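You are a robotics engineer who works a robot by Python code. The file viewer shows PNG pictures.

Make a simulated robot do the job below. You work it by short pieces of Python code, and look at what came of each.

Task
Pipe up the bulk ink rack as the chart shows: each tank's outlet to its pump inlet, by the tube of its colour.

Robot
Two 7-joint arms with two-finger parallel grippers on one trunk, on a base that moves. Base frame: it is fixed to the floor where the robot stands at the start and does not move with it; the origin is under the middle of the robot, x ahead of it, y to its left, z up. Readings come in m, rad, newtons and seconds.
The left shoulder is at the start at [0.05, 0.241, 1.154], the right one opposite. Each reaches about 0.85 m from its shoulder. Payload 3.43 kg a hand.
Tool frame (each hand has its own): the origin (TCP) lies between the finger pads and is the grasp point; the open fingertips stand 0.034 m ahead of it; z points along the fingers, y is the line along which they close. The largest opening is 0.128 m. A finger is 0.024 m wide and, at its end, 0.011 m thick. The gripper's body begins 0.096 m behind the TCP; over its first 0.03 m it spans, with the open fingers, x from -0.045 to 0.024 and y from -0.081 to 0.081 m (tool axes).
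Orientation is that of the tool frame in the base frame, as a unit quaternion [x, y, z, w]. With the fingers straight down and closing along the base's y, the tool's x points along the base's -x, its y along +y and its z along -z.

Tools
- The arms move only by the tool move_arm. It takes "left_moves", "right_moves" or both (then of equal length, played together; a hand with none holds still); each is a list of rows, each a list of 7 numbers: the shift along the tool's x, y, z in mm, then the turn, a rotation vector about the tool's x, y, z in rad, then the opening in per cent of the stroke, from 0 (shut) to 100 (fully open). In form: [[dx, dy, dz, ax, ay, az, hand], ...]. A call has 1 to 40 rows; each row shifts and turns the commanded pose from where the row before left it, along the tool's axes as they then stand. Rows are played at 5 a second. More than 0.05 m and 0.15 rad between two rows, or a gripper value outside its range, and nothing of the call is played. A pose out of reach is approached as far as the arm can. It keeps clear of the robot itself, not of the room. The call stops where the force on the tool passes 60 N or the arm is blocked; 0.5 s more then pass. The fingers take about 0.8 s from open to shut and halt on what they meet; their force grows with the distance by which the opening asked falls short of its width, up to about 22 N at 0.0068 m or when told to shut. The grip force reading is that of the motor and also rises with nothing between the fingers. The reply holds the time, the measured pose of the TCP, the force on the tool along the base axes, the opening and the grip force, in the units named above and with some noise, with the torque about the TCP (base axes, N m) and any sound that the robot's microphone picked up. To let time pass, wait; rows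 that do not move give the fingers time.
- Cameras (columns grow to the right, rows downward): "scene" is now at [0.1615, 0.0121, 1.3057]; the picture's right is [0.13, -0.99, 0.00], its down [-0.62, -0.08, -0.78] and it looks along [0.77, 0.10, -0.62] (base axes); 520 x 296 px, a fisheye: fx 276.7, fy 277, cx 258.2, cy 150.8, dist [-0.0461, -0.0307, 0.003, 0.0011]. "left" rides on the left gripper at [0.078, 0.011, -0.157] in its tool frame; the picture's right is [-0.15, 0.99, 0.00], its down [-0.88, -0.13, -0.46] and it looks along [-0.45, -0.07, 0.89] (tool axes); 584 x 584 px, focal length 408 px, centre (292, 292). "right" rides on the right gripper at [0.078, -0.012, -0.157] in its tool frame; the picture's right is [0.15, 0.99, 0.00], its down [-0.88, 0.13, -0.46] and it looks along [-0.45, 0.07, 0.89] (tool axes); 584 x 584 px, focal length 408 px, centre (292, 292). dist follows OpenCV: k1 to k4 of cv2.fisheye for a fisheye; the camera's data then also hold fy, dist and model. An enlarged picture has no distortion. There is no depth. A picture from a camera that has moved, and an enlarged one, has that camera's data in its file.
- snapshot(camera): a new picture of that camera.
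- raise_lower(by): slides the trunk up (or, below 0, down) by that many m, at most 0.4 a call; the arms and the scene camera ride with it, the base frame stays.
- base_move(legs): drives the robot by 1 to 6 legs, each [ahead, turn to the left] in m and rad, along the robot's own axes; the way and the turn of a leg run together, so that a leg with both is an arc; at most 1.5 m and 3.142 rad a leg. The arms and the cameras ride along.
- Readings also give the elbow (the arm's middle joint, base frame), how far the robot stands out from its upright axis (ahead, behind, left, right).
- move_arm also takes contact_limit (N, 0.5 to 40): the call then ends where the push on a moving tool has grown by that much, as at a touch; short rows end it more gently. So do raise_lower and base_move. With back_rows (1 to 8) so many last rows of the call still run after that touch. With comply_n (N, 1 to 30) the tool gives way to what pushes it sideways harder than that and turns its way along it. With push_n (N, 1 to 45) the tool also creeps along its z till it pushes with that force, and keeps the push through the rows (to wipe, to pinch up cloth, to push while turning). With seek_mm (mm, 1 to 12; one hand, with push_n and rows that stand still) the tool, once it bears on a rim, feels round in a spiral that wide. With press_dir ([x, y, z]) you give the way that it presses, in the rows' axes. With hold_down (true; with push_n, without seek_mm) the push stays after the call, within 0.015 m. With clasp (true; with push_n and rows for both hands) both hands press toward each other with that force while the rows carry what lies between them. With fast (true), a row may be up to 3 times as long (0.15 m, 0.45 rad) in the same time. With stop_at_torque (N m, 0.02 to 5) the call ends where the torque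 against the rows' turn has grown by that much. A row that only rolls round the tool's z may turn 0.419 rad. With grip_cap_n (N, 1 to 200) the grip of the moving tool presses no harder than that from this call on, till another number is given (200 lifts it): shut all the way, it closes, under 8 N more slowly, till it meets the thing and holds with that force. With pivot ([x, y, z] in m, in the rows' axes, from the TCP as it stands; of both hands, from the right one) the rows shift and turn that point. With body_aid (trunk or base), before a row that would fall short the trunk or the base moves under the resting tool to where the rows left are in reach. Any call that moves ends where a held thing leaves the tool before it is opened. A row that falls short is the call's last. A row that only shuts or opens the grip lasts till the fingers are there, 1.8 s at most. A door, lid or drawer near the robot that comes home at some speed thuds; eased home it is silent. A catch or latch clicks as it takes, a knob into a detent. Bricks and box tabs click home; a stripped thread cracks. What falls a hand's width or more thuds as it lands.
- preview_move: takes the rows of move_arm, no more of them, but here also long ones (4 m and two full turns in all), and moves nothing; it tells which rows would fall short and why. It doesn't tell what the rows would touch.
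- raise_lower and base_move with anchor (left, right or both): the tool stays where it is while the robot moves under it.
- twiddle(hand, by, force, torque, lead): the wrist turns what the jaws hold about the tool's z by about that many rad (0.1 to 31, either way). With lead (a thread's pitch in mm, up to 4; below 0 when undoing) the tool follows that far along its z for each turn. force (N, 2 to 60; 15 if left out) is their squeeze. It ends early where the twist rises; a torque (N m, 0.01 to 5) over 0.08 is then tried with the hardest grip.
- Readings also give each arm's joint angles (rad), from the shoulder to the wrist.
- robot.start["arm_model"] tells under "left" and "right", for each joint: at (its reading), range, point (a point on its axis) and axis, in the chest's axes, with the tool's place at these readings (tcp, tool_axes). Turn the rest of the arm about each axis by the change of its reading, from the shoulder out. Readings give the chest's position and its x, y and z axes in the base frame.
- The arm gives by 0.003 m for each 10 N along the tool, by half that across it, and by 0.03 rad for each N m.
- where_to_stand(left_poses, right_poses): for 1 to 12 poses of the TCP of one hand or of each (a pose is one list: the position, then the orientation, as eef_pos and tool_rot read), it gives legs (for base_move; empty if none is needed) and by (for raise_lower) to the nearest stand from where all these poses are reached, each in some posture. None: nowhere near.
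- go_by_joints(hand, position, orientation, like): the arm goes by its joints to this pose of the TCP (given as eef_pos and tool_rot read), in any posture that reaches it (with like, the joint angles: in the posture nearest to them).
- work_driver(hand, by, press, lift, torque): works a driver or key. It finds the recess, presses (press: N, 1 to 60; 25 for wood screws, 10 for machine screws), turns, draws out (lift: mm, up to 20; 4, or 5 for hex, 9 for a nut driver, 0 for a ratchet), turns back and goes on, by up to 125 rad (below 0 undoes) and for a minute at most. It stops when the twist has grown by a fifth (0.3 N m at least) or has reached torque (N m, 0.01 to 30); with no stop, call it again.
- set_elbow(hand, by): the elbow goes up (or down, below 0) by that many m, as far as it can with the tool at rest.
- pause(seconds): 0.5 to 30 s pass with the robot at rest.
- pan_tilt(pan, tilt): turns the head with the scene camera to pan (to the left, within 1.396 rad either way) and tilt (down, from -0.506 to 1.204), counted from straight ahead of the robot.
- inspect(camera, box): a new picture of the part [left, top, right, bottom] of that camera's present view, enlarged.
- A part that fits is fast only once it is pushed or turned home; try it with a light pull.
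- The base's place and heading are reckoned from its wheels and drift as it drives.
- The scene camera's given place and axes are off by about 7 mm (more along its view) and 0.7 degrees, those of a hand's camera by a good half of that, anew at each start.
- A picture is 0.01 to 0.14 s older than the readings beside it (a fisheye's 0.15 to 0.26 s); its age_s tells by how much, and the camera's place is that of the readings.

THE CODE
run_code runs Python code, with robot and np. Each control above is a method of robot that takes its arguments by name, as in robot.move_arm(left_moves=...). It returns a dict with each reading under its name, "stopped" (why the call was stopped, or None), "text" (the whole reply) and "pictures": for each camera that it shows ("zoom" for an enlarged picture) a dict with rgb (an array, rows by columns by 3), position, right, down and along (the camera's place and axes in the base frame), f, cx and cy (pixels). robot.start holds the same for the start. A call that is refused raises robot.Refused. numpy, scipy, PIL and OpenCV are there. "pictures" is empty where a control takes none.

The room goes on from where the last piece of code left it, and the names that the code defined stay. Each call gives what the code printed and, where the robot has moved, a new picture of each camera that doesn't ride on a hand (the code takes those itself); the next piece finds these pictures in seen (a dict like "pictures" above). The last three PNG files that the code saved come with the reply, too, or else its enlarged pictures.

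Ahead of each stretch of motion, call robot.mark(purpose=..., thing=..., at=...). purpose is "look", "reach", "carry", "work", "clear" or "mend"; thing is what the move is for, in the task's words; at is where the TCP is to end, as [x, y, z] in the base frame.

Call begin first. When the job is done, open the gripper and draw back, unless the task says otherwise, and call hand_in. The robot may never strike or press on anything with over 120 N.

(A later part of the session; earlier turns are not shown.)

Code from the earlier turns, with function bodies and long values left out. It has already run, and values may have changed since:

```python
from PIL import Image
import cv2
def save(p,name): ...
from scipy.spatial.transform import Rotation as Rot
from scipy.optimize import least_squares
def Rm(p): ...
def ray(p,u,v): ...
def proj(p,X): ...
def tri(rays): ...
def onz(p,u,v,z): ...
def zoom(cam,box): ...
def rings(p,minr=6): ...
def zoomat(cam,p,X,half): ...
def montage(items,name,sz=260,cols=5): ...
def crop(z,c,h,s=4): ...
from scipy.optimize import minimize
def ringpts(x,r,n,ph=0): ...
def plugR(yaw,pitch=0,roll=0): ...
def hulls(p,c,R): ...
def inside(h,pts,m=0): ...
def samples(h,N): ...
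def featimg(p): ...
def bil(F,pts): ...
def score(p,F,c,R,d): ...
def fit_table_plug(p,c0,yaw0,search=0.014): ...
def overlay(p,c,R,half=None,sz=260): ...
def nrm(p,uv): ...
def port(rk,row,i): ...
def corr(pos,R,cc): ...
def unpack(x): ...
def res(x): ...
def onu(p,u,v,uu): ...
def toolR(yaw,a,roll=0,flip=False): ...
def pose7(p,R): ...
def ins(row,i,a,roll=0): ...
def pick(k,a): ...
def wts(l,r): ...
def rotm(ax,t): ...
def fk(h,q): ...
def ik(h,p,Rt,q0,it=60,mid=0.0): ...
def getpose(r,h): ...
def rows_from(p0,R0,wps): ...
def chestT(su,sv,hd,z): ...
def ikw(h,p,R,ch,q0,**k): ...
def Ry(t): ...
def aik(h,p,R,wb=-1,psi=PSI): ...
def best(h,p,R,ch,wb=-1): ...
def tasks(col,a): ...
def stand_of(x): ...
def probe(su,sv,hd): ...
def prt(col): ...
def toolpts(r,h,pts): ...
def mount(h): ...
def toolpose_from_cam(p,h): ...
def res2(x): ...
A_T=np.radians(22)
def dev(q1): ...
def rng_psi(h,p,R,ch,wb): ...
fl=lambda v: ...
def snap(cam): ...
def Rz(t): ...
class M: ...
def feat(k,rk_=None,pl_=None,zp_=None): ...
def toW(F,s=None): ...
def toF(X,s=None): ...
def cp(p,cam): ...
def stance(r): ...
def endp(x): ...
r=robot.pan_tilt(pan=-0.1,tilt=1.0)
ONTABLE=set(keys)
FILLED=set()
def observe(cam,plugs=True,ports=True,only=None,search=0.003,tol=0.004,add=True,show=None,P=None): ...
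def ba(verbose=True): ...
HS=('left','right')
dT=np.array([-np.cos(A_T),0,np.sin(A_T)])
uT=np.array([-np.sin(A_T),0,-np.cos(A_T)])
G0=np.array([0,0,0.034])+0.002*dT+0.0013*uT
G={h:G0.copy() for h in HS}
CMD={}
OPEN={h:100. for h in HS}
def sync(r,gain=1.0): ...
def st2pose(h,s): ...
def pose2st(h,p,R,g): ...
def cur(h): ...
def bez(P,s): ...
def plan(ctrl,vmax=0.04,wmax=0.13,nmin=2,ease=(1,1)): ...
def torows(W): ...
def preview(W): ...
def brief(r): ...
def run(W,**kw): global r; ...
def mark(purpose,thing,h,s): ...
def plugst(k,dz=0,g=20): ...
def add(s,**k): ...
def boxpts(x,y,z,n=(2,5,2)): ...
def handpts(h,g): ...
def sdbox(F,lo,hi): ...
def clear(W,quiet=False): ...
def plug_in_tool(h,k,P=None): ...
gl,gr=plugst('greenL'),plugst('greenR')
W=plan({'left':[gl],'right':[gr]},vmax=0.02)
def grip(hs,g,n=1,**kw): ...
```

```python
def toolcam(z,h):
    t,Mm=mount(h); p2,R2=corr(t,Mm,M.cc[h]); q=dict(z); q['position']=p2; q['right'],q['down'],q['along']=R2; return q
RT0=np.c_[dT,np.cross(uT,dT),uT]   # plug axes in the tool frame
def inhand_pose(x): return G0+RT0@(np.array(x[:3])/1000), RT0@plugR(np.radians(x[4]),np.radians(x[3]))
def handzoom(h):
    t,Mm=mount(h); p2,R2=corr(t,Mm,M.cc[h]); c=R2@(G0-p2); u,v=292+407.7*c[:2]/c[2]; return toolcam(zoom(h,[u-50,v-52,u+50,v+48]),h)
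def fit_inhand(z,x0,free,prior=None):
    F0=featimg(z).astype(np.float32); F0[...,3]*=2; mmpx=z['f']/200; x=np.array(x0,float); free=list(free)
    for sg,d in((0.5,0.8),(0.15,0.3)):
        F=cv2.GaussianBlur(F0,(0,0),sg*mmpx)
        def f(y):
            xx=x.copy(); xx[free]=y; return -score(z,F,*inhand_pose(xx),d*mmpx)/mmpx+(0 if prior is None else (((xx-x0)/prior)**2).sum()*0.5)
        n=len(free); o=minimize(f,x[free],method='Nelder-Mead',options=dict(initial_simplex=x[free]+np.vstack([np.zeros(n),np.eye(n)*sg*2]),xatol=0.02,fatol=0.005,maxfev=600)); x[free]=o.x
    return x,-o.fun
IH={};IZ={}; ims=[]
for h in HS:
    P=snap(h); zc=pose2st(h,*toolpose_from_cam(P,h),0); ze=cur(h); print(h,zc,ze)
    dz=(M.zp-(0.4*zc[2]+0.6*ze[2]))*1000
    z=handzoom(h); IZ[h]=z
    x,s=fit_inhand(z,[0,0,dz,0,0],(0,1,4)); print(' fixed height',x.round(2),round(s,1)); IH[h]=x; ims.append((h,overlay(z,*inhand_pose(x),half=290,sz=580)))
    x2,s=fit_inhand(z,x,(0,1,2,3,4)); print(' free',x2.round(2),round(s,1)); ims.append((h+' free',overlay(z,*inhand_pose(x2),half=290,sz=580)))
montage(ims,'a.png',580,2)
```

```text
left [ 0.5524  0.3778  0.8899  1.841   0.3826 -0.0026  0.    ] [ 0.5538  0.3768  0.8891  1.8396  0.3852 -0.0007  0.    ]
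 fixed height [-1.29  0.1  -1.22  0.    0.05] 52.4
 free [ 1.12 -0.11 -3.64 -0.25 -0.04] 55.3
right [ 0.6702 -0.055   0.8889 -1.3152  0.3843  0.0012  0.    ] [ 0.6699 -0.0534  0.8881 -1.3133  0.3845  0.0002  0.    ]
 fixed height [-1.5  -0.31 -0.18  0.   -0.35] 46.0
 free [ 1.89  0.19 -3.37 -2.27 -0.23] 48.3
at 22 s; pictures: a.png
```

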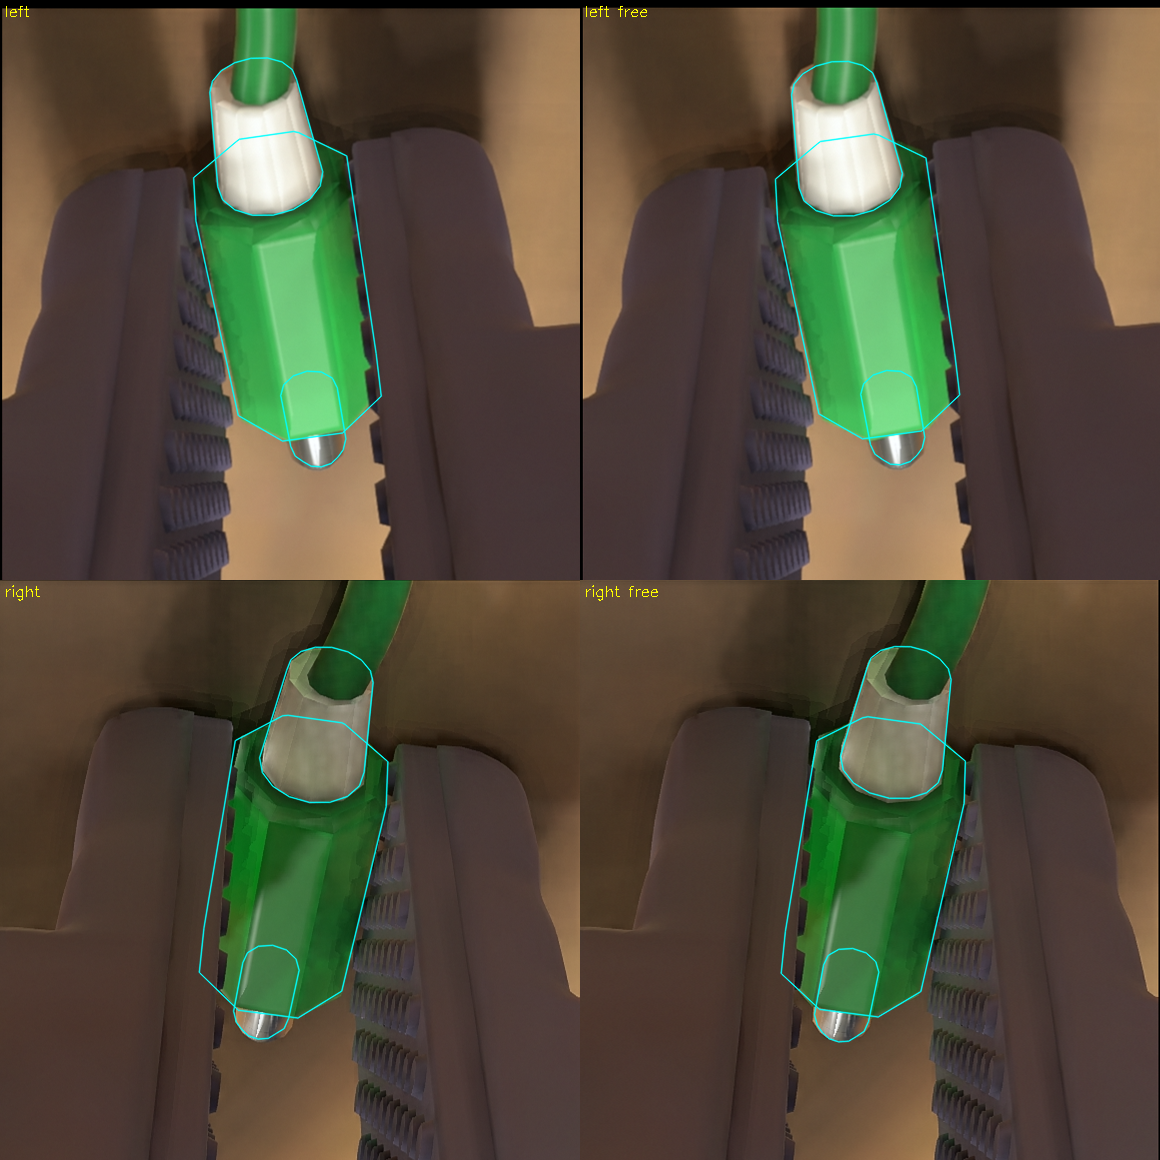

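```python
def set_inhand(h,x): IH[h]=np.array(x,float); G[h]=inhand_pose(x)[0]
for h in HS: set_inhand(h,IH[h])
def portst(k,gap,roll=0,g=0): return np.r_[feat(k)-[0.022+gap,0,0],0,A_T,roll,g]
cl,cr=cur('left'),cur('right')
tl=portst(('low',3),0.008); tr=np.array([0.675,-0.185,1.02,-0.25,A_T,0,0])
W=plan({'left':[add(cl,z=0.08),np.r_[0.62,0.14,0.98,0.3,A_T,0,0],add(tl,u=-0.04,z=0.005),tl],'right':[add(cr,z=0.08),np.r_[0.665,-0.10,1.01,-0.7,A_T,0,0],add(tr,v=0.02),tr]})
def span(W):
    e=[np.array([p+R@(G[h]-0.023*dT) for p,R,g in W.get(h,[(*CMD[h],0)])]) for h in HS]; d=np.linalg.norm(e[0]-e[1],axis=1); print('tube span',d[0].round(3),d.max().round(3),d[-1].round(3))
x=preview(W); clear(W); span(W)
if 'every row' in x['text']:
    mark('carry','green tube','left',portst(('low',3),-0.009)); run(W)
    for h in HS: save(snap(h),h+'.png')
```

```text
preview: 17 rows; every row is in reach
clear mm {'left': {'table': 11, 'low': 20, 'up': 70, 'tank': 97, 'chart': 1000}, 'right': {'table': 11, 'low': 33, 'up': 58, 'tank': 85, 'chart': 1000}, 'hands': 44}
tube span 0.396 0.396 0.266
t 25.7 stopped: None
  left [ 0.7247  0.069   0.9294 -0.0014  0.3835 -0.0033] F [ 0.7 -0.6 -0.1] open 0.0128 grip 21.9 q [ 1.84  0.32 -1.87  1.48 -1.59  1.13 -2.25]
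  right [ 0.6748 -0.1846  1.0212 -0.2511  0.3825  0.0023] F [ 0.7  0.3 -0.6] open 0.0127 grip 21.5 q [ 2.1   0.67 -1.79  1.99 -1.53  1.61 -1.32]
  >> left joints allow a turn about the tool's z of: [0.698, -5.236]
  >> right joints allow a turn about the tool's z of: [4.363, -1.571]
at 26 s; pictures: scene, left.png, right.png
```

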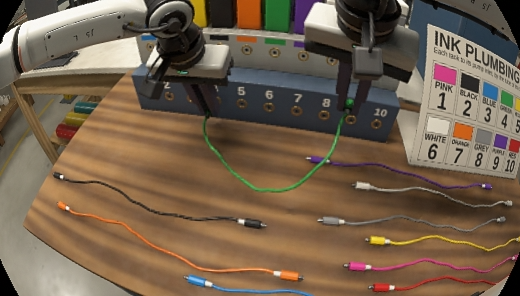

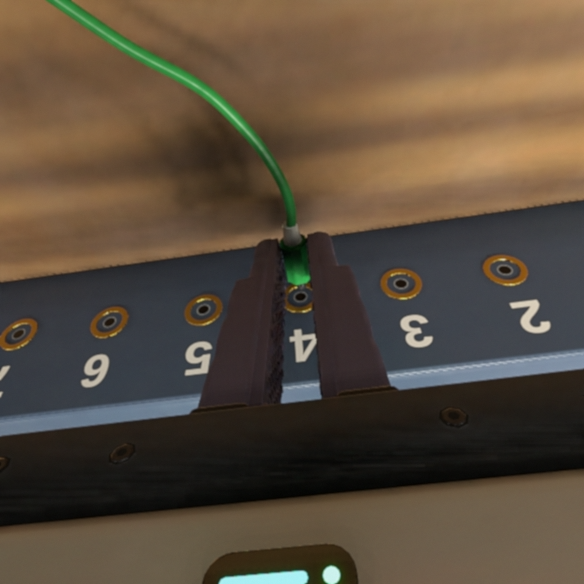

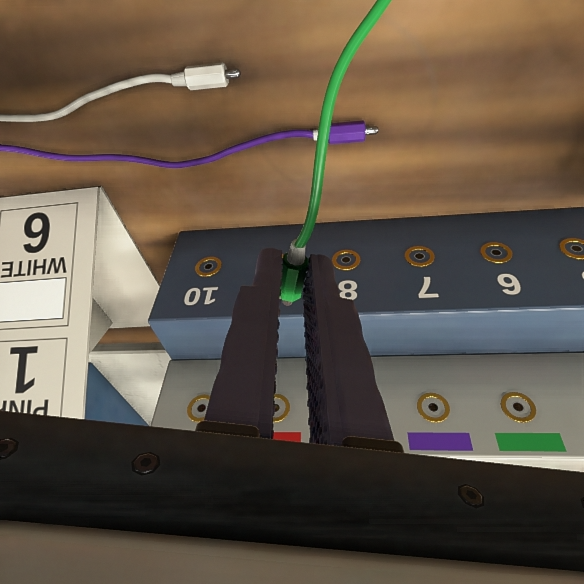

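```python
def pnp(h,near=None,maxn=8):
    """tool pose (rack frame) from the rings that this hand's camera sees"""
    P=snap(h); Pc=cp(P,h); obs=[]
    ks=[(row,i) for row in('low','up') for i in range(10)]
    if near is not None: ks.sort(key=lambda k:np.linalg.norm(feat(k)-feat(near)))
    for k in ks:
        if k in FILLED or len(obs)>=maxn: continue
        X=toW(feat(k)); dep=(X-Pc['position'])@Pc['along']
        if dep<0.05: continue
        u,v=proj(Pc,X)
        if not(15<u<570 and 15<v<430): continue
        z=zoomat(h,Pc,X,48); zc=cp(z,h); c=proj(zc,X); rs=rings(z)
        if not rs: continue
        b=min(rs,key=lambda r:np.linalg.norm(r['ring']-c))
        if np.linalg.norm(b['ring']-c)*dep/z['f']<0.012 and np.linalg.norm(b['ring']-b['hole'])*dep/z['f']<0.0006: obs.append((k,nrm(z,b['hole'])))
    p0=toF(Pc['position']); R0_=Rm(Pc)@Rz(M.st[M.s][2])
    F=np.array([feat(k) for k,_ in obs]).reshape(-1,3); UV=np.array([o for _,o in obs]).reshape(-1,2)
    def rs_(x):
        C=(F-p0-x[:3])@(R0_@Rot.from_rotvec(x[3:]).as_matrix().T).T
        return np.r_[((C[:,:2]/C[:,2:]-UV)/0.0004).ravel(),x[:3]/[0.004,0.004,0.001],x[3:]/[0.002,0.002,0.008]]
    so=least_squares(rs_,np.zeros(6),x_scale=0.001,loss='soft_l1',f_scale=2); x=so.x
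    pc=p0+x[:3]; Rc=R0_@Rot.from_rotvec(x[3:]).as_matrix().T
    t,Mm=mount(h); p2,R2=corr(t,Mm,M.cc[h]); Rt=Rc.T@R2; pt=pc-Rt@p2
    print(' pnp',h,[(k[0][0]+str(k[1]+1)) for k,_ in obs],(x*1000).round(1),'res',np.abs(rs_(x)[:-6]).max().round(1) if obs else None)
    return pt,Rt,len(obs),P
def measure(h,k,refit=True):
    pt,Rt,n,P=pnp(h,k); z=handzoom(h)
    if refit:
        x,s=fit_inhand(z,IH[h],(0,1,4)); print(' in hand',x.round(2),'was',IH[h].round(2),round(s))
    else: x=IH[h]
    c,Rp=inhand_pose(x); tip=pt+Rt@(c+0.022*Rp[:,0]); d=Rt@Rp[:,0]
    e=tip-feat(k); print(' tip - port (u,v,z) mm',(e*1000).round(2),'axis',d.round(4))
    im=overlay(z,c,Rp,half=290,sz=580); cc_=proj(z,c)
    t=np.linspace(0,2*np.pi,40)
    for rad in(0.0029,0.011):
        q=proj(z,(feat(k)+np.c_[0*t,rad*np.cos(t),rad*np.sin(t)]-pt)@Rt)-cc_+290; cv2.polylines(im,[np.round(q*16).astype(np.int32)],True,(255,0,0),1,cv2.LINE_AA,4)
    Image.fromarray(im).save('m.png')
    return e,d,x,n
e,d,x,n=measure('left',('low',3))
```

```text
pnp left ['l5', 'l3', 'l6', 'l2', 'l7'] [-0.5  0.9  1.  -0.7 -0.6 -0.2] res 0.3
 in hand [-1.19  0.24 -1.22  0.   -0.  ] was [-1.29  0.1  -1.22  0.    0.05] 44
 tip - port (u,v,z) mm [-7.02  1.58 -0.38] axis [ 1.     -0.0021  0.0008]
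at 26 s; pictures: m.png
```

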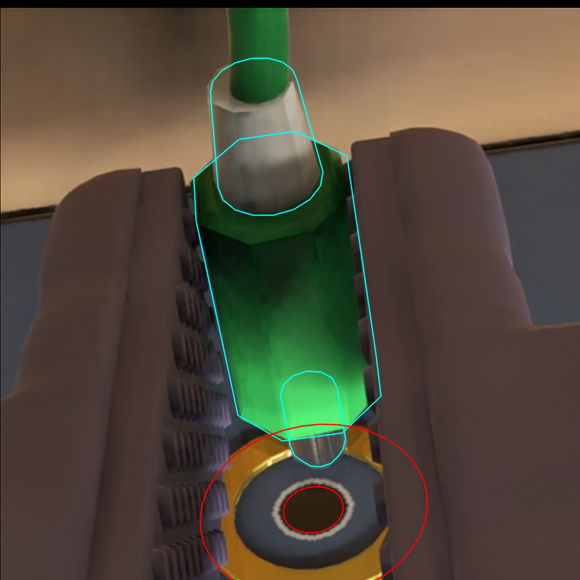

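```python
def insert_rows(h,e,over=0.0015):
    s=cur(h); s1=add(s,u=max(0,-e[0]-0.0035),v=-e[1],z=-e[2]); D=-e[0]+0.009+over-(s1[0]-s[0])
    n=int(np.ceil(D/0.003)); sts=[s1]+[add(s1,u=D*(i+1)/n) for i in range(n)]
    return {h:[(*st2pose(h,t),0) for t in sts]}
s_before=pose2st('left',*getpose(r,'left'),0)
W=insert_rows('left',e); mark('work','green tube into pump inlet 4','left',portst(('low',3),-0.009))
run(W,contact_limit=15); print(r['text'])
print('moved mm',((pose2st('left',*getpose(r,'left'),0)-s_before)[:3]*1000).round(1))
e2,d,x,n=measure('left',('low',3))
```

```text
resync left [-5.4  0.1 -0. ] [-0.001  0.01  -0.001]
t 27.2 stopped: None
  left [ 0.7356  0.0674  0.9309  0.001   0.3735 -0.0009] F [-9.5 -0.5  0.5] open 0.0128 grip 21.8 q [ 1.83  0.28 -1.86  1.4  -1.57  1.15 -2.3 ]
  right [ 0.6743 -0.1858  1.0198 -0.2534  0.3826  0.0007] F [-0.6  0.1  0.3] open 0.0127 grip 21.5 q [ 2.1   0.67 -1.79  1.99 -1.53  1.61 -1.32]
  >> left joints allow a turn about the tool's z of: [0.698, -5.236]
clock: 27.2
left_eef_pos: [0.7055, 0.1971, 0.9625]
left_tool_rot: [-0.087, 0.979, 0.016, 0.185]
left_ft_force: [-9.5, -0.5, 0.5]
left_ft_torque: [-0.02, 0.25, 0.03]
left_opening: 0.0128
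left_finger_force: 21.8
left_joint angles: [1.826, 0.283, -1.859, 1.401, -1.566, 1.147, -2.302]
left_elbow: [0.3663, 0.3316, 1.2236]
right_eef_pos: [0.6893, -0.0592, 1.0502]
right_tool_rot: [0.038, 0.981, -0.007, 0.19]
right_ft_force: [-0.6, 0.1, 0.3]
right_ft_torque: [0.0, -0.02, 0.0]
right_opening: 0.0127
right_finger_force: 21.5
right_joint angles: [2.096, 0.674, -1.794, 1.991, -1.527, 1.607, -1.321]
right_elbow: [0.6343, -0.3485, 1.2789]
left joints allow a turn about the tool's z of: [0.698, -5.236]
trunk travel left (down, up): [-0.325, 0.076]
robot x, y, heading: [0.1995, -0.1025, 0.475]
stands out: [0.614, 0.28, 0.378, 0.483]
chest position: [0.1989, -0.1029, 1.1532]
chest axes: [[0.8883, 0.4593, 0.001], [-0.4593, 0.8883, -0.0003], [-0.0011, -0.0002, 1.0]]
head pan, tilt: [-0.099, 0.84]
moved mm [11.  -1.6  1.5]
 pnp left ['l5', 'l3', 'l6', 'l2'] [-1.3 -0.2 -0.2 -0.2  0.2 -1. ] res 0.2
 in hand [-1.16 -0.25 -1.22  0.   -0.32] was [-1.29  0.1  -1.22  0.    0.05] 44
 tip - port (u,v,z) mm [ 4.19 -0.7   0.07] axis [ 1.     -0.0072 -0.0103]
at 27 s; pictures: scene, m.png
```

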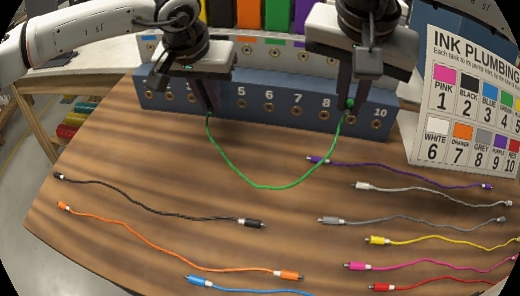

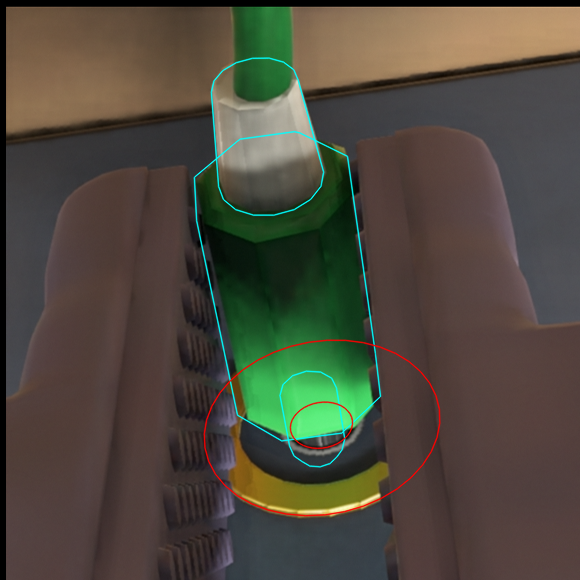

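```python
def push(h,n=6,F=18,**kw):
    global r
    d=CMD[h][1].T@(Rz(M.st[M.s][2])@np.array([1.,0,0]))
    r=robot.move_arm(**{h+'_moves':[[0,0,0,0,0,0,0]]*n},push_n=F,press_dir=fl(d),**kw); sync(r); brief(r); return r
push('left',6,18); print(r['text'])
e2,d,x,n=measure('left',('low',3))
```

```text
t 28.7 stopped: None
  left [0.7399 0.0664 0.9296 0.0014 0.3596 0.0023] F [-16.8  -0.6   2.8] open 0.0129 grip 21.8 q [ 1.82  0.26 -1.85  1.35 -1.55  1.16 -2.33]
  right [ 0.6733 -0.1851  1.0212 -0.2554  0.3845  0.0012] F [ 0.2 -0.2 -1. ] open 0.0127 grip 22.0 q [ 2.1   0.67 -1.79  1.99 -1.53  1.61 -1.32]
  >> left joints allow a turn about the tool's z of: [0.524, -5.236]
  >> heard: snap
clock: 28.7
left_eef_pos: [0.7103, 0.1969, 0.9614]
left_tool_rot: [-0.087, 0.98, 0.017, 0.178]
left_ft_force: [-16.8, -0.6, 2.8]
left_mean force: [-12.02, 0.0, 1.71]
left_ft_torque: [0.0, 0.51, 0.03]
left_opening: 0.0129
left_finger_force: 21.8
left_joint angles: [1.817, 0.258, -1.854, 1.351, -1.548, 1.161, -2.334]
left_elbow: [0.3706, 0.32, 1.2249]
right_eef_pos: [0.6881, -0.0587, 1.0516]
right_tool_rot: [0.039, 0.981, -0.007, 0.191]
right_ft_force: [0.2, -0.2, -1.0]
right_mean force: [0.21, -0.02, -0.42]
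right_ft_torque: [0.02, 0.0, 0.01]
right_opening: 0.0127
right_finger_force: 22.0
right_joint angles: [2.096, 0.674, -1.794, 1.991, -1.527, 1.607, -1.321]
right_elbow: [0.6343, -0.3485, 1.2789]
left joints allow a turn about the tool's z of: [0.524, -5.236]
trunk travel left (down, up): [-0.325, 0.076]
robot x, y, heading: [0.1996, -0.1025, 0.475]
stands out: [0.619, 0.28, 0.371, 0.482]
chest position: [0.1983, -0.1039, 1.1539]
chest axes: [[0.8883, 0.4593, 0.0018], [-0.4593, 0.8883, -0.0007], [-0.0019, -0.0002, 1.0]]
head pan, tilt: [-0.099, 0.84]
heard: snap
 pnp left ['l5', 'l3', 'l6', 'l2'] [-1.  -1.4  0.4 -0.8 -0.2  0.7] res 0.3
 in hand [-0.56 -0.46 -1.22  0.   -1.36] was [-1.29  0.1  -1.22  0.    0.05] 49
 tip - port (u,v,z) mm [10.01 -1.29 -0.68] axis [ 0.9993 -0.0239 -0.0255]
at 29 s; pictures: scene, m.png
```

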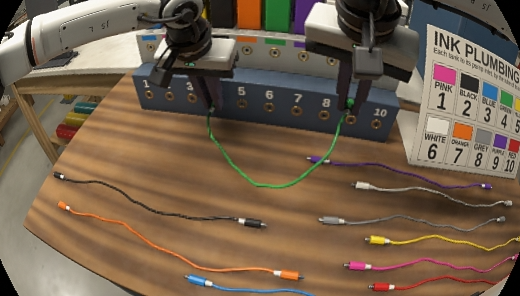

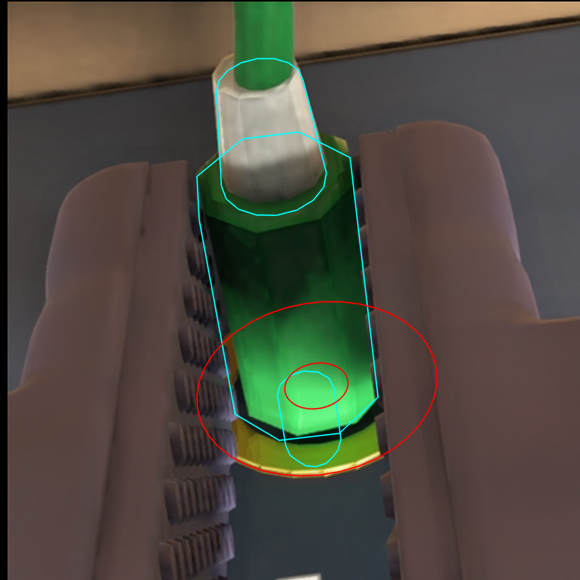

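```python
r=robot.pause(seconds=0.5); brief(r)
def FF(r,h): return np.array(r[h+'_ft_force'])@Rz(M.st[M.s][2])
print(FF(r,'left'))
```

```text
t 29.2 stopped: None
  left [0.74   0.0664 0.9296 0.0014 0.3596 0.0023] F [-16.1  -0.2   1.8] open 0.0128 grip 21.7 q [ 1.82  0.26 -1.85  1.35 -1.55  1.16 -2.33]
  right [ 0.6734 -0.1852  1.0212 -0.2554  0.3845  0.0012] F [-0.2  0.  -0.7] open 0.0127 grip 22.4 q [ 2.1   0.67 -1.79  1.99 -1.53  1.61 -1.32]
[-15.886    2.6241   1.8   ]
at 29 s; pictures: scene
```

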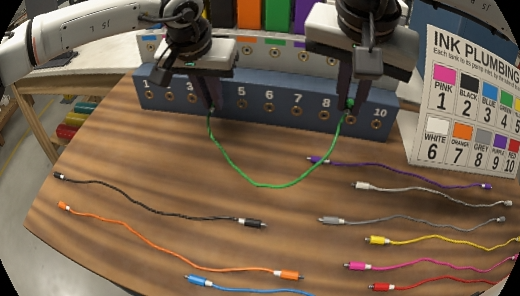

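```python
d=CMD['left'][1].T@(Rz(M.st[M.s][2])@np.array([1.,0,0]))
r=robot.move_arm(left_moves=[fl(np.r_[-d*3.8,0,0,0,0])]*3,contact_limit=20); sync(r); brief(r); print(FF(r,'left'))
e2,d,x,n=measure('left',('low',3))
```

```text
t 30.2 stopped: None
  left [0.7396 0.0663 0.9294 0.0058 0.3882 0.001 ] F [ 4.7  2.3 -0.7] open 0.0128 grip 22.6 q [ 1.83  0.28 -1.86  1.41 -1.59  1.13 -2.28]
  right [ 0.6768 -0.1855  1.0193 -0.2554  0.3826  0.0011] F [0.4 0.  0. ] open 0.0127 grip 22.2 q [ 2.1   0.67 -1.79  1.99 -1.53  1.61 -1.32]
  >> left joints allow a turn about the tool's z of: [0.698, -5.236]
[ 5.0303  1.4409 -0.7   ]
 pnp left ['l5', 'l3', 'l6', 'l2'] [ 0.7 -0.6  1.  -0.4 -0.6 -1.2] res 0.2
 in hand [-1.41 -0.18 -1.22  0.   -0.34] was [-1.29  0.1  -1.22  0.    0.05] 45
 tip - port (u,v,z) mm [ 9.02 -0.59 -0.5 ] axis [ 1.     -0.0024  0.0061]
at 30 s; pictures: scene, m.png
```

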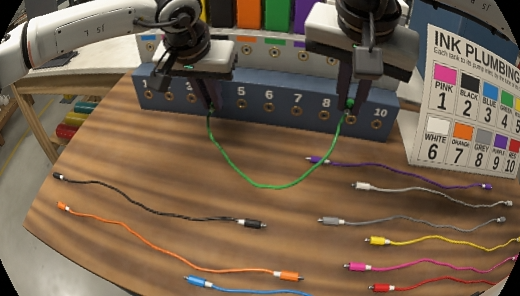

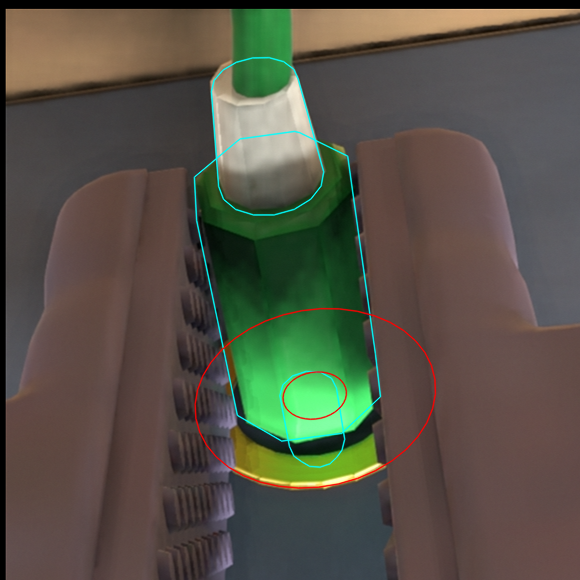

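```python
FILLED.add(('low',3)); ONTABLE-={'greenL','greenR'}
def cat(*Ws): return {h:sum([w[h] for w in Ws],[]) for h in Ws[0]}
def upback(s,d,**k):
    R=toolR(*s[3:6]); t=np.array(s,float); t[:3]-=R[:,2]*d; return add(t,**k)
# true commanded pose lies behind the measured one by the pull
p,R=CMD['left']; CMD['left']=(p-Rz(M.st[M.s][2])@np.array([0.0025,0,0]),R)
G['left']=G0.copy()
mark('clear','green tube','left',upback(cur('left'),0.06))
grip(['left'],20)
cl,cr=cur('left'),cur('right'); hl=plugst('blackL',0.04); tr=portst(('up',5),0.008)
W=plan({'left':[upback(cl,0.09),np.r_[0.62,0.22,1.03,0.6,A_T,0,20],add(hl,z=0.07),hl],'right':[cr,add(cr,v=0.05,u=0.02,yaw=0.1),add(tr,u=-0.05),tr]})
x=preview(W); clear(W)
if 'every row' in x['text']:
    mark('carry','green tube','right',portst(('up',5),-0.009)); run(W)
    save(snap('right'),'right.png'); e,d,x,n=measure('right',('up',5))
```

```text
t 31.4 stopped: None
  left [ 0.7405  0.0666  0.9313  0.0054  0.388  -0.001 ] F [-0.5  0.1  0. ] open 0.0256 grip 0.1 q [ 1.82  0.28 -1.86  1.41 -1.59  1.13 -2.28]
  right [ 0.6756 -0.186   1.0201 -0.2534  0.3826  0.0007] F [ 0.6 -0.6 -0.5] open 0.0127 grip 22.0 q [ 2.1   0.67 -1.79  1.99 -1.53  1.61 -1.32]
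  >> left joints allow a turn about the tool's z of: [0.698, -5.236]
preview: 16 rows; every row is in reach
clear mm {'left': {'table': 41, 'low': 9, 'up': 59, 'tank': 86, 'chart': 1000, 'plugs': 5}, 'right': {'table': 132, 'low': 40, 'up': 19, 'tank': 46, 'chart': 1000, 'plugs': 128}, 'hands': 78}
t 35.1 stopped: None
  left [0.5101 0.3853 0.9294 1.5936 0.3853 0.006 ] F [-0.1  0.1  0.2] open 0.0256 grip 0.1 q [ 2.06  0.97 -2.12  1.81 -1.68  1.56 -1.07]
  right [ 0.7716 -0.0427  1.0302  0.0046  0.3877 -0.0049] F [-0.3  0.5 -1.1] open 0.0127 grip 21.7 q [ 1.96  0.26 -1.75  1.32 -1.57  1.51 -1.81]
  >> left joints allow a turn about the tool's z of: [1.92, -4.014]
  >> right joints allow a turn about the tool's z of: [4.712, -1.047]
 pnp right ['u7', 'u5', 'u4', 'u8', 'l5', 'l7', 'l8', 'u3'] [ 0.6  1.   0.2 -0.4 -0.1 -0.5] res 0.4
 in hand [-0.39  0.28 -0.18  0.    1.82] was [-1.5  -0.31 -0.18  0.   -0.35] 38
 tip - port (u,v,z) mm [-8.51  3.58  0.93] axis [0.9993 0.0375 0.0031]
at 35 s; pictures: scene, right.png, m.png
```

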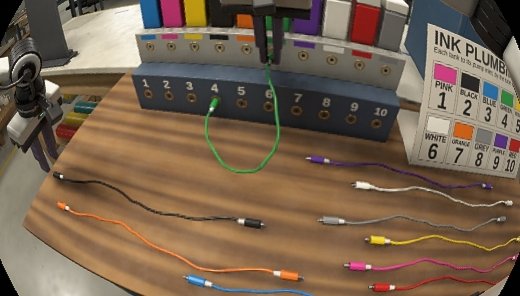

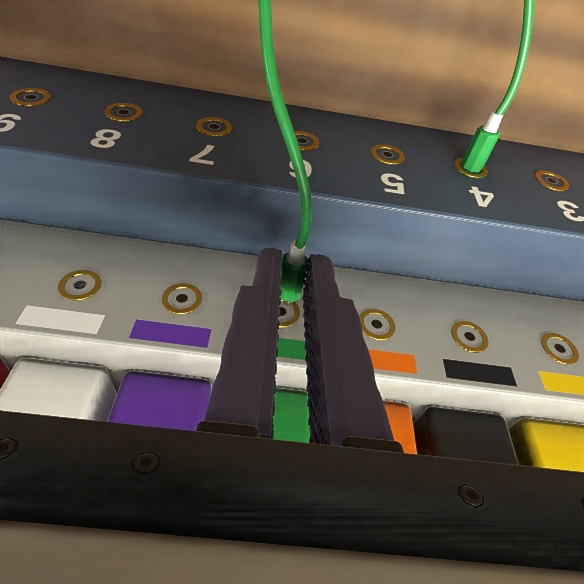

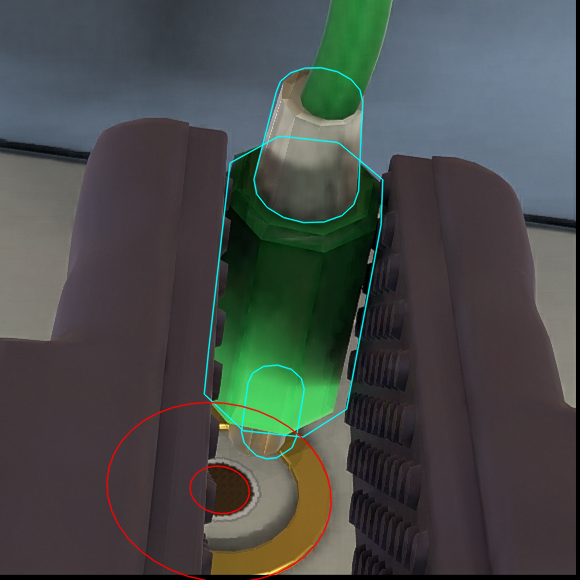

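```python
LAT={'left':0.2,'right':0.05}
def score_hand(z,F,c,R,d):
    H=hulls(z,c,R); sc=0; ax=proj(z,c+0.01*R[:,0])-proj(z,c); ax/=np.linalg.norm(ax)
    for k,N,w in(('body',120,1),('relief',60,1),('pin',30,0.5)):
        pts,n,ds=samples(H[k],N)
        ok=(n@ax>0.6) if k=='body' else (np.ones(N,bool) if k=='relief' else ~inside(H['body'],pts,2.0))
        g=np.linalg.norm(bil(F,pts+n*d)-bil(F,pts-n*d),axis=1); sc+=w*ds*(np.tanh(g/0.6)*ok).sum()
    return sc
def fit_along(z,x0,span=3.0):
    F=featimg(z).astype(np.float32); F[...,3]*=2; mmpx=z['f']/200; F=cv2.GaussianBlur(F,(0,0),0.15*mmpx); x=np.array(x0,float)
    xs=x[0]+np.arange(-span,span+.01,0.1); sc=[score_hand(z,F,*inhand_pose(np.r_[t,x[1:]]),0.25*mmpx)/mmpx for t in xs]
    x[0]=xs[int(np.argmax(sc))]; return x,max(sc)
def measure(h,k,name='m.png'):
    pt,Rt,n,P=pnp(h,k); z=handzoom(h); x0=IH[h].copy(); x0[1]=LAT[h]; x0[4]=0
    x,s=fit_along(z,x0); print(' in hand',x.round(2),'was',IH[h].round(2),round(s))
    c,Rp=inhand_pose(x); tip=pt+Rt@(c+0.022*Rp[:,0]); d=Rt@Rp[:,0]
    e=tip-feat(k); print(' tip - port (u,v,z) mm',(e*1000).round(2),'axis',d.round(4))
    im=overlay(z,c,Rp,half=290,sz=580); cc_=proj(z,c); t=np.linspace(0,2*np.pi,40)
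    for rad in(0.0029,0.011):
        q=proj(z,(feat(k)+np.c_[0*t,rad*np.cos(t),rad*np.sin(t)]-pt)@Rt)-cc_+290; cv2.polylines(im,[np.round(q*16).astype(np.int32)],True,(255,0,0),1,cv2.LINE_AA,4)
    Image.fromarray(np.hstack([im,np.asarray(P['rgb']).astype(np.uint8)[:580]])).save(name)
    return e,d,x,n
e,d,x,n=measure('right',('up',5))
for h in HS: x0=IH[h].copy(); x0[1]=LAT[h]; x0[4]=0; print(h,fit_along(IZ[h],x0))
```

```text
pnp right ['u7', 'u5', 'u4', 'u8', 'l5', 'l7', 'l8', 'u3'] [ 0.6  1.   0.2 -0.4 -0.1 -0.5] res 0.4
 in hand [-0.6   0.05 -0.18  0.    0.  ] was [-1.5  -0.31 -0.18  0.   -0.35] 28
 tip - port (u,v,z) mm [-8.71  2.65  0.94] axis [1.     0.0058 0.0033]
left (array([-1.2946,  0.2   , -1.2241,  0.    ,  0.    ]), np.float64(36.97093177546405))
right (array([-1.5026,  0.05  , -0.1804,  0.    ,  0.    ]), np.float64(33.730901182960494))
at 35 s; pictures: m.png
```

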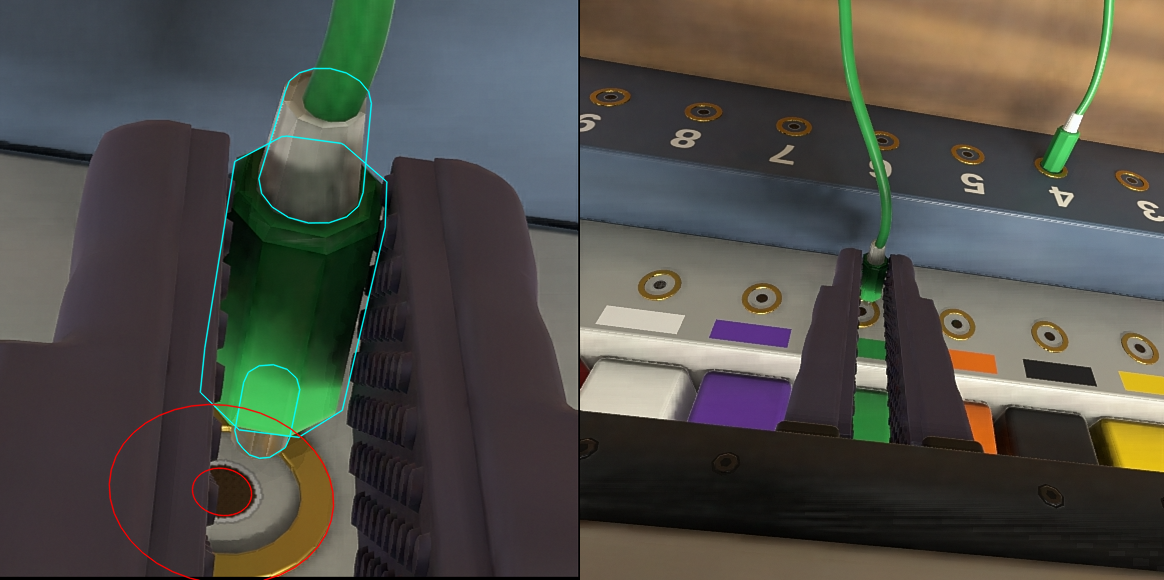

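```python
z=handzoom('right'); x0=np.array([-1.5,-0.2,-0.18,0,0])
def gam(z): q=dict(z); q['rgb']=np.clip(255*(np.asarray(z['rgb'])/255.)**0.65,0,255).astype(np.uint8); return q
Image.fromarray(np.hstack([overlay(gam(q),*inhand_pose(x0),half=220,sz=660) for q in(IZ['right'],z)])).save('a.png')
```

```text
at 35 s; pictures: a.png
```

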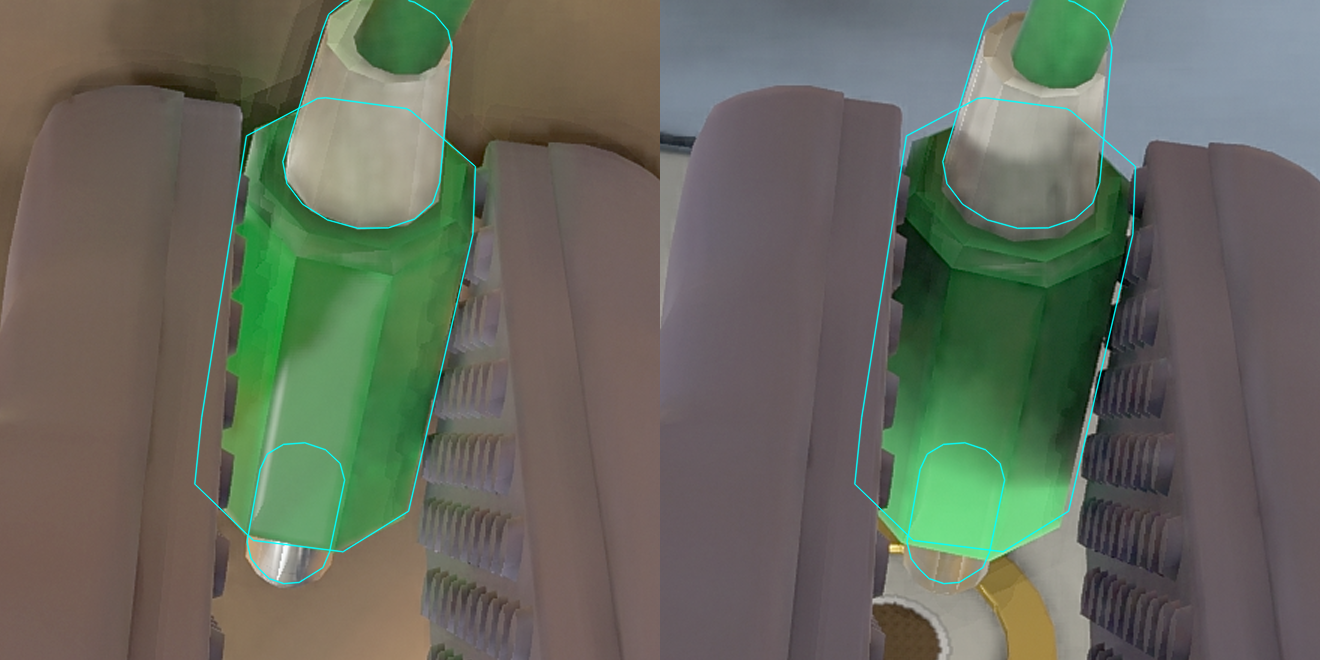

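```python
LAT['right']=-0.2
def insert(h,k,e,over=0.008,lim=22):
    global r
    s=cur(h); s1=add(s,u=max(0,-e[0]-0.003),v=-e[1],z=-e[2]); D=-e[0]+0.009+over-(s1[0]-s[0])
    n=int(np.ceil(D/0.0045)); sts=[s1]+[add(s1,u=D*(i+1)/n) for i in range(n)]
    W={h:[(*st2pose(h,t),0) for t in sts]}
    r=robot.move_arm(**torows(W),contact_limit=lim); CMD[h]=W[h][-1][:2]; brief(r)
    lag=(toF(CMD[h][0])-toF(r[h+'_eef_pos']))*1000; print(' force (rack axes)',FF(r,h).round(1),'lag mm',lag.round(1),'snap' if 'snap' in r['text'] else 'NO SNAP')
    return 'snap' in r['text'] and not r['stopped']
mark('work','green tube into the green tank outlet','right',portst(('up',5),-0.009))
ok=insert('right',('up',5),np.array([-9.2,2.4,1.3])/1000)
e,d,x,n=measure('right',('up',5))
```

```text
t 36.7 stopped: None
  left [0.5082 0.386  0.9292 1.5948 0.3851 0.0057] F [ 0.5 -1.5 -0.2] open 0.0256 grip 0.0 q [ 2.06  0.97 -2.12  1.81 -1.68  1.56 -1.07]
  right [ 0.7886 -0.0447  1.0314  0.0079  0.3649 -0.0075] F [-13.   -2.4   1.6] open 0.0127 grip 22.1 q [ 1.93  0.24 -1.74  1.2  -1.56  1.51 -1.9 ]
  >> right joints allow a turn about the tool's z of: [4.887, -1.047]
  >> heard: snap
 force (rack axes) [-13.2  -0.1   1.6] lag mm [ 9.8 -1.9 -2. ] snap
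 pnp right ['u7', 'u5', 'l6', 'u4', 'u8', 'l5', 'l7', 'l8'] [ 0.8  0.5 -1.2 -0.7  1.3 -0.3] res 0.5
 in hand [-2.   -0.2  -0.18  0.    0.  ] was [-1.5  -0.31 -0.18  0.   -0.35] 27
 tip - port (u,v,z) mm [ 8.64  0.02 -0.47] axis [ 0.9998  0.0087 -0.0183]
at 37 s; pictures: scene, m.png
```

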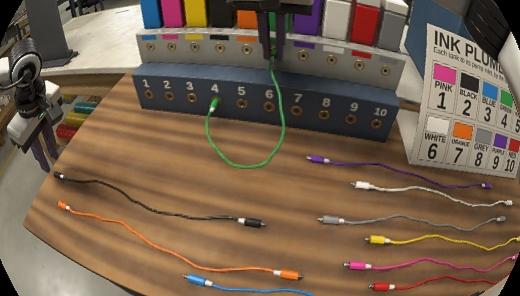

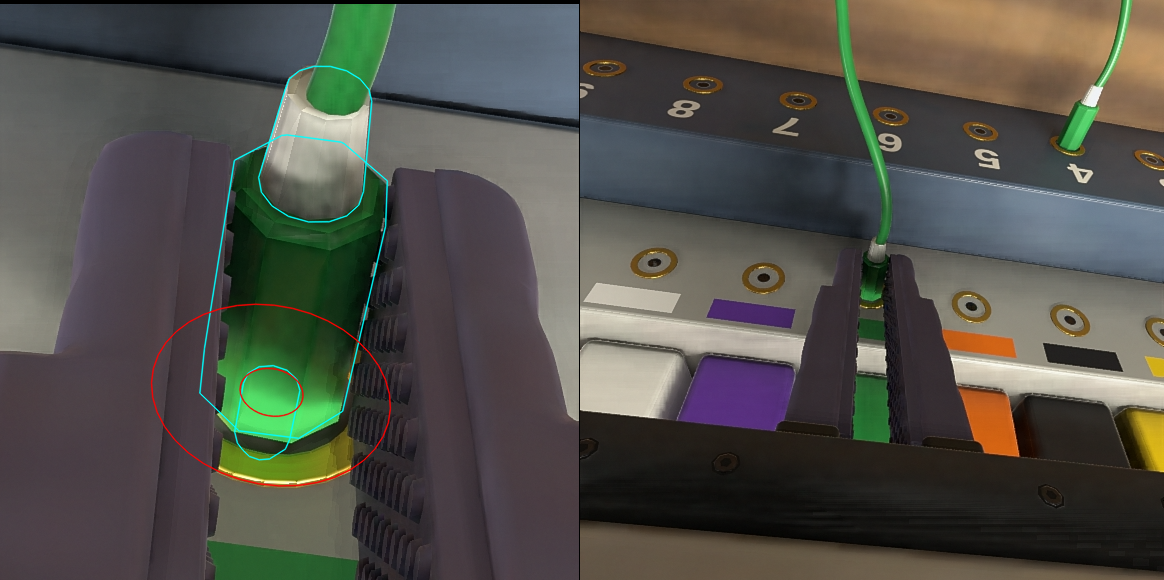

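```python
def release(h,k,thing,g=20):
    F=FF(r,h); s=cur(h); s1=add(s,u=float(np.clip(F[0]*0.00055,-0.012,0)))
    mark('clear',thing,h,upback(s1,0.06))
    W={h:[(*st2pose(h,s1),0),(*st2pose(h,s1),g)]}; run(W); FILLED.add(k); G[h]=G0.copy()
def brief(r):
    print('t',r['clock'],'stopped:',r['stopped'])
    for h in HS: print(' ',h,pose2st(h,*getpose(r,h),0)[:6].round(4),'F',FF(r,h).round(1),'open',r[h+'_opening'],'grip',r[h+'_finger_force'],'q',np.round(r[h+'_joint angles'],2))
    known=('clock','left_','right_','trunk travel','robot x','stands out','chest ','head pan','left joints allow','right joints allow')
    for l in r['text'].split('\n'):
        if not l.startswith(known): print('  >>',l)
release('right',('up',5),'green tube')
cr=cur('right'); hr=plugst('blackR',0.04)
W=plan({'right':[upback(cr,0.07),np.r_[0.60,-0.06,1.10,-0.6,A_T,0,20],add(hr,z=0.09),hr]})
x=preview(W); clear(W)
if 'every row' in x['text']:
    mark('reach','black tube','right',plugst('blackR')); run(W)
def featimg(p):
    im=cv2.GaussianBlur(np.asarray(p['rgb']).astype(np.float32),(0,0),0.8); s=im.sum(2,keepdims=True)+9
    return np.dstack([(im+3)/s*4,0.25*np.log(s+16)])
def hover_fit(ks,name='h.png'):
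    out={}; ims=[]
    for h,k in ks.items():
        c2,y2,s,p,R,im=plug_in_tool(h,k); sc=pose2st(h,p,R,0); c=toF(c2); y=y2-M.st[M.s][2]
        out[h]=(c,y,sc); ims.append((k,im)); print(h,k,'plug-model mm',((c-feat(k))*1000).round(1),round(y-M.yaw[k],3),'score',round(s),'cam-cmd',((sc-cur(h))[:6]*1000).round(1))
    montage(ims,name,400,2); return out
HF=hover_fit({'left':'blackL','right':'blackR'})
```

```text
t 38.0 stopped: None
  left [0.5107 0.3866 0.9293 1.5939 0.3841 0.0075] F [ 0.1  0.2 -1.5] open 0.0256 grip 0.1 q [ 2.06  0.97 -2.12  1.81 -1.68  1.56 -1.07]
  right [ 0.7912 -0.0462  1.0291  0.0088  0.3815 -0.0031] F [0.5 0.3 0.2] open 0.0255 grip 0.2 q [ 1.94  0.25 -1.75  1.24 -1.57  1.5  -1.88]
preview: 16 rows; every row is in reach
clear mm {'right': {'table': 41, 'low': 47, 'up': 6, 'tank': 33, 'chart': 1000, 'plugs': 4}, 'hands': 88}
t 41.6 stopped: None
  left [0.5108 0.3867 0.9294 1.5939 0.3841 0.0075] F [0.2 0.5 0.1] open 0.0256 grip 0.1 q [ 2.05  0.97 -2.12  1.81 -1.68  1.56 -1.07]
  right [ 0.5156 -0.0615  0.9283 -1.5624  0.3802 -0.0009] F [-0.1  0.2  0.2] open 0.0255 grip 0.1 q [ 2.01 -0.05 -1.96  1.59 -1.03  1.57  0.17]
left blackL plug-model mm [-1.2 -1.3  0. ] -0.004 score 31 cam-cmd [-0.4  0.2  0.4 -3.9  0.8  2.9]
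right blackR plug-model mm [-0.4 -0.3  0. ] 0.015 score 25 cam-cmd [-1.5 -1.8  0.4  3.2  0.3 -2. ]
at 42 s; pictures: scene, h.png
```

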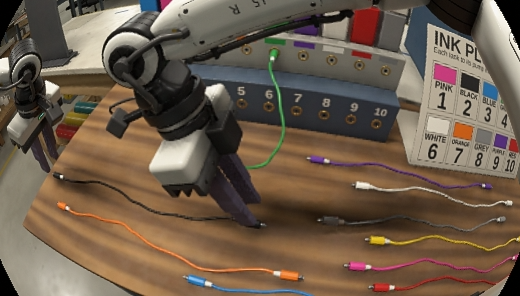

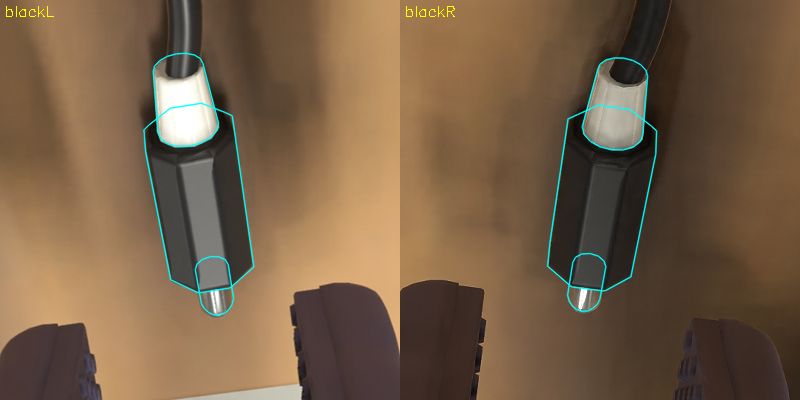

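```python
def descend_grip(HF,ks):
    ctrl={}
    for h,(c,y,sc) in HF.items():
        s=cur(h); t=s.copy(); t[:2]+=c[:2]-sc[:2]; t[2]=M.zp-0.5*(sc[2]-s[2]); t[3]+=np.clip(y-sc[3],-0.3,0.3); t[4]=A_T; t[5]=0
        t[:2]-=0.0005*np.array([np.cos(y),np.sin(y)]); ctrl[h]=[t]
    run(plan(ctrl,vmax=0.02)); ze={h:pose2st(h,*getpose(r,h),0)[2] for h in HF}
    grip(list(HF),0); ims=[]
    for h in HF:
        P=snap(h); zc=pose2st(h,*toolpose_from_cam(P,h),0)[2]; z2=pose2st(h,*getpose(r,h),0)[2]
        dz=(M.zp-(0.35*zc+0.15*ze[h]+0.15*z2+0.35*cur(h)[2]))*1000+0.3
        z=handzoom(h); IZ[h]=z; x,s=fit_along(z,[-0.8,LAT[h],dz,0,0],4); print(h,'in hand',x.round(2),round(s),'z',round(zc,4),round(ze[h],4),round(z2,4)); set_inhand(h,x)
        ims.append((h,overlay(gam(z),*inhand_pose(x),half=240,sz=400))); ONTABLE.discard(ks[h])
    montage(ims,'g.png',400,2)
    return all(0.012<r[h+'_opening']<0.0142 for h in HF)
ks={'left':'blackL','right':'blackR'}
ok=descend_grip(HF,ks)
cl,cr=cur('left'),cur('right')
tl=portst(('low',1),0.008); tr=np.array([0.63,-0.06,1.04,-0.2,A_T,0,0])
W=plan({'left':[add(cl,z=0.08),np.r_[0.60,0.23,0.99,0.3,A_T,0,0],add(tl,u=-0.04,z=0.005),tl],'right':[add(cr,z=0.09),np.r_[0.56,-0.05,1.03,-0.8,A_T,0,0],add(tr,u=-0.02),tr]})
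x=preview(W); clear(W); span(W)
if ok and 'every row' in x['text']:
    mark('carry','black tube','left',portst(('low',1),-0.009)); run(W); e,d,x,n=measure('left',('low',1))
```

```text
t 42.8 stopped: None
  left [ 0.5082  0.3827  0.8901  1.6025  0.3892 -0.0005] F [ 0.5  0.5 -0.5] open 0.0256 grip 0.0 q [ 1.99  0.96 -2.17  1.83 -1.74  1.47 -1.  ]
  right [ 0.5191 -0.0594  0.8882 -1.5539  0.3843 -0.0015] F [0.  0.6 0.2] open 0.0255 grip 0.0 q [ 1.96 -0.09 -2.03  1.57 -1.07  1.49  0.16]
t 43.8 stopped: None
  left [ 0.508   0.3827  0.8901  1.6025  0.3892 -0.0005] F [ 0.3 -0.2 -1. ] open 0.013 grip 21.9 q [ 1.99  0.96 -2.17  1.83 -1.74  1.47 -1.  ]
  right [ 0.519  -0.0594  0.8882 -1.5539  0.3843 -0.0015] F [-0.8  0.1  0. ] open 0.0124 grip 21.4 q [ 1.96 -0.09 -2.03  1.57 -1.07  1.49  0.16]
left in hand [ 0.5   0.2  -0.59  0.    0.  ] 31 z 0.8883 0.8901 0.8901
right in hand [ 0.2  -0.2   0.47  0.    0.  ] 29 z 0.8879 0.8882 0.8882
preview: 16 rows; every row is in reach
clear mm {'left': {'table': 10, 'low': 21, 'up': 71, 'tank': 98, 'chart': 1000, 'plugs': 93}, 'right': {'table': 10, 'low': 126, 'up': 162, 'tank': 189, 'chart': 1000, 'plugs': 126}, 'hands': 48}
tube span 0.396 0.396 0.275
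t 47.4 stopped: None
  left [ 0.7228  0.1783  0.9316  0.0006  0.3834 -0.0037] F [ 0.6 -0.4  0.8] open 0.013 grip 21.7 q [ 1.85  0.55 -1.9   1.48 -1.54  1.09 -2.5 ]
  right [ 0.6291 -0.0599  1.0387 -0.2008  0.3842 -0.0013] F [ 0.3 -1.1 -0.5] open 0.0124 grip 22.1 q [ 2.13  0.26 -1.75  1.77 -1.4   1.6  -1.19]
 pnp left ['l1', 'l3', 'l5'] [ 0.1 -0.4  0.7 -1.5 -0.5  0.8] res 0.3
 in hand [ 0.4   0.2  -0.59  0.    0.  ] was [ 0.5   0.2  -0.59  0.    0.  ] 22
 tip - port (u,v,z) mm [-9.04 -0.4   1.6 ] axis [ 1.     -0.001  -0.0003]
at 47 s; pictures: scene, g.png, m.png
```

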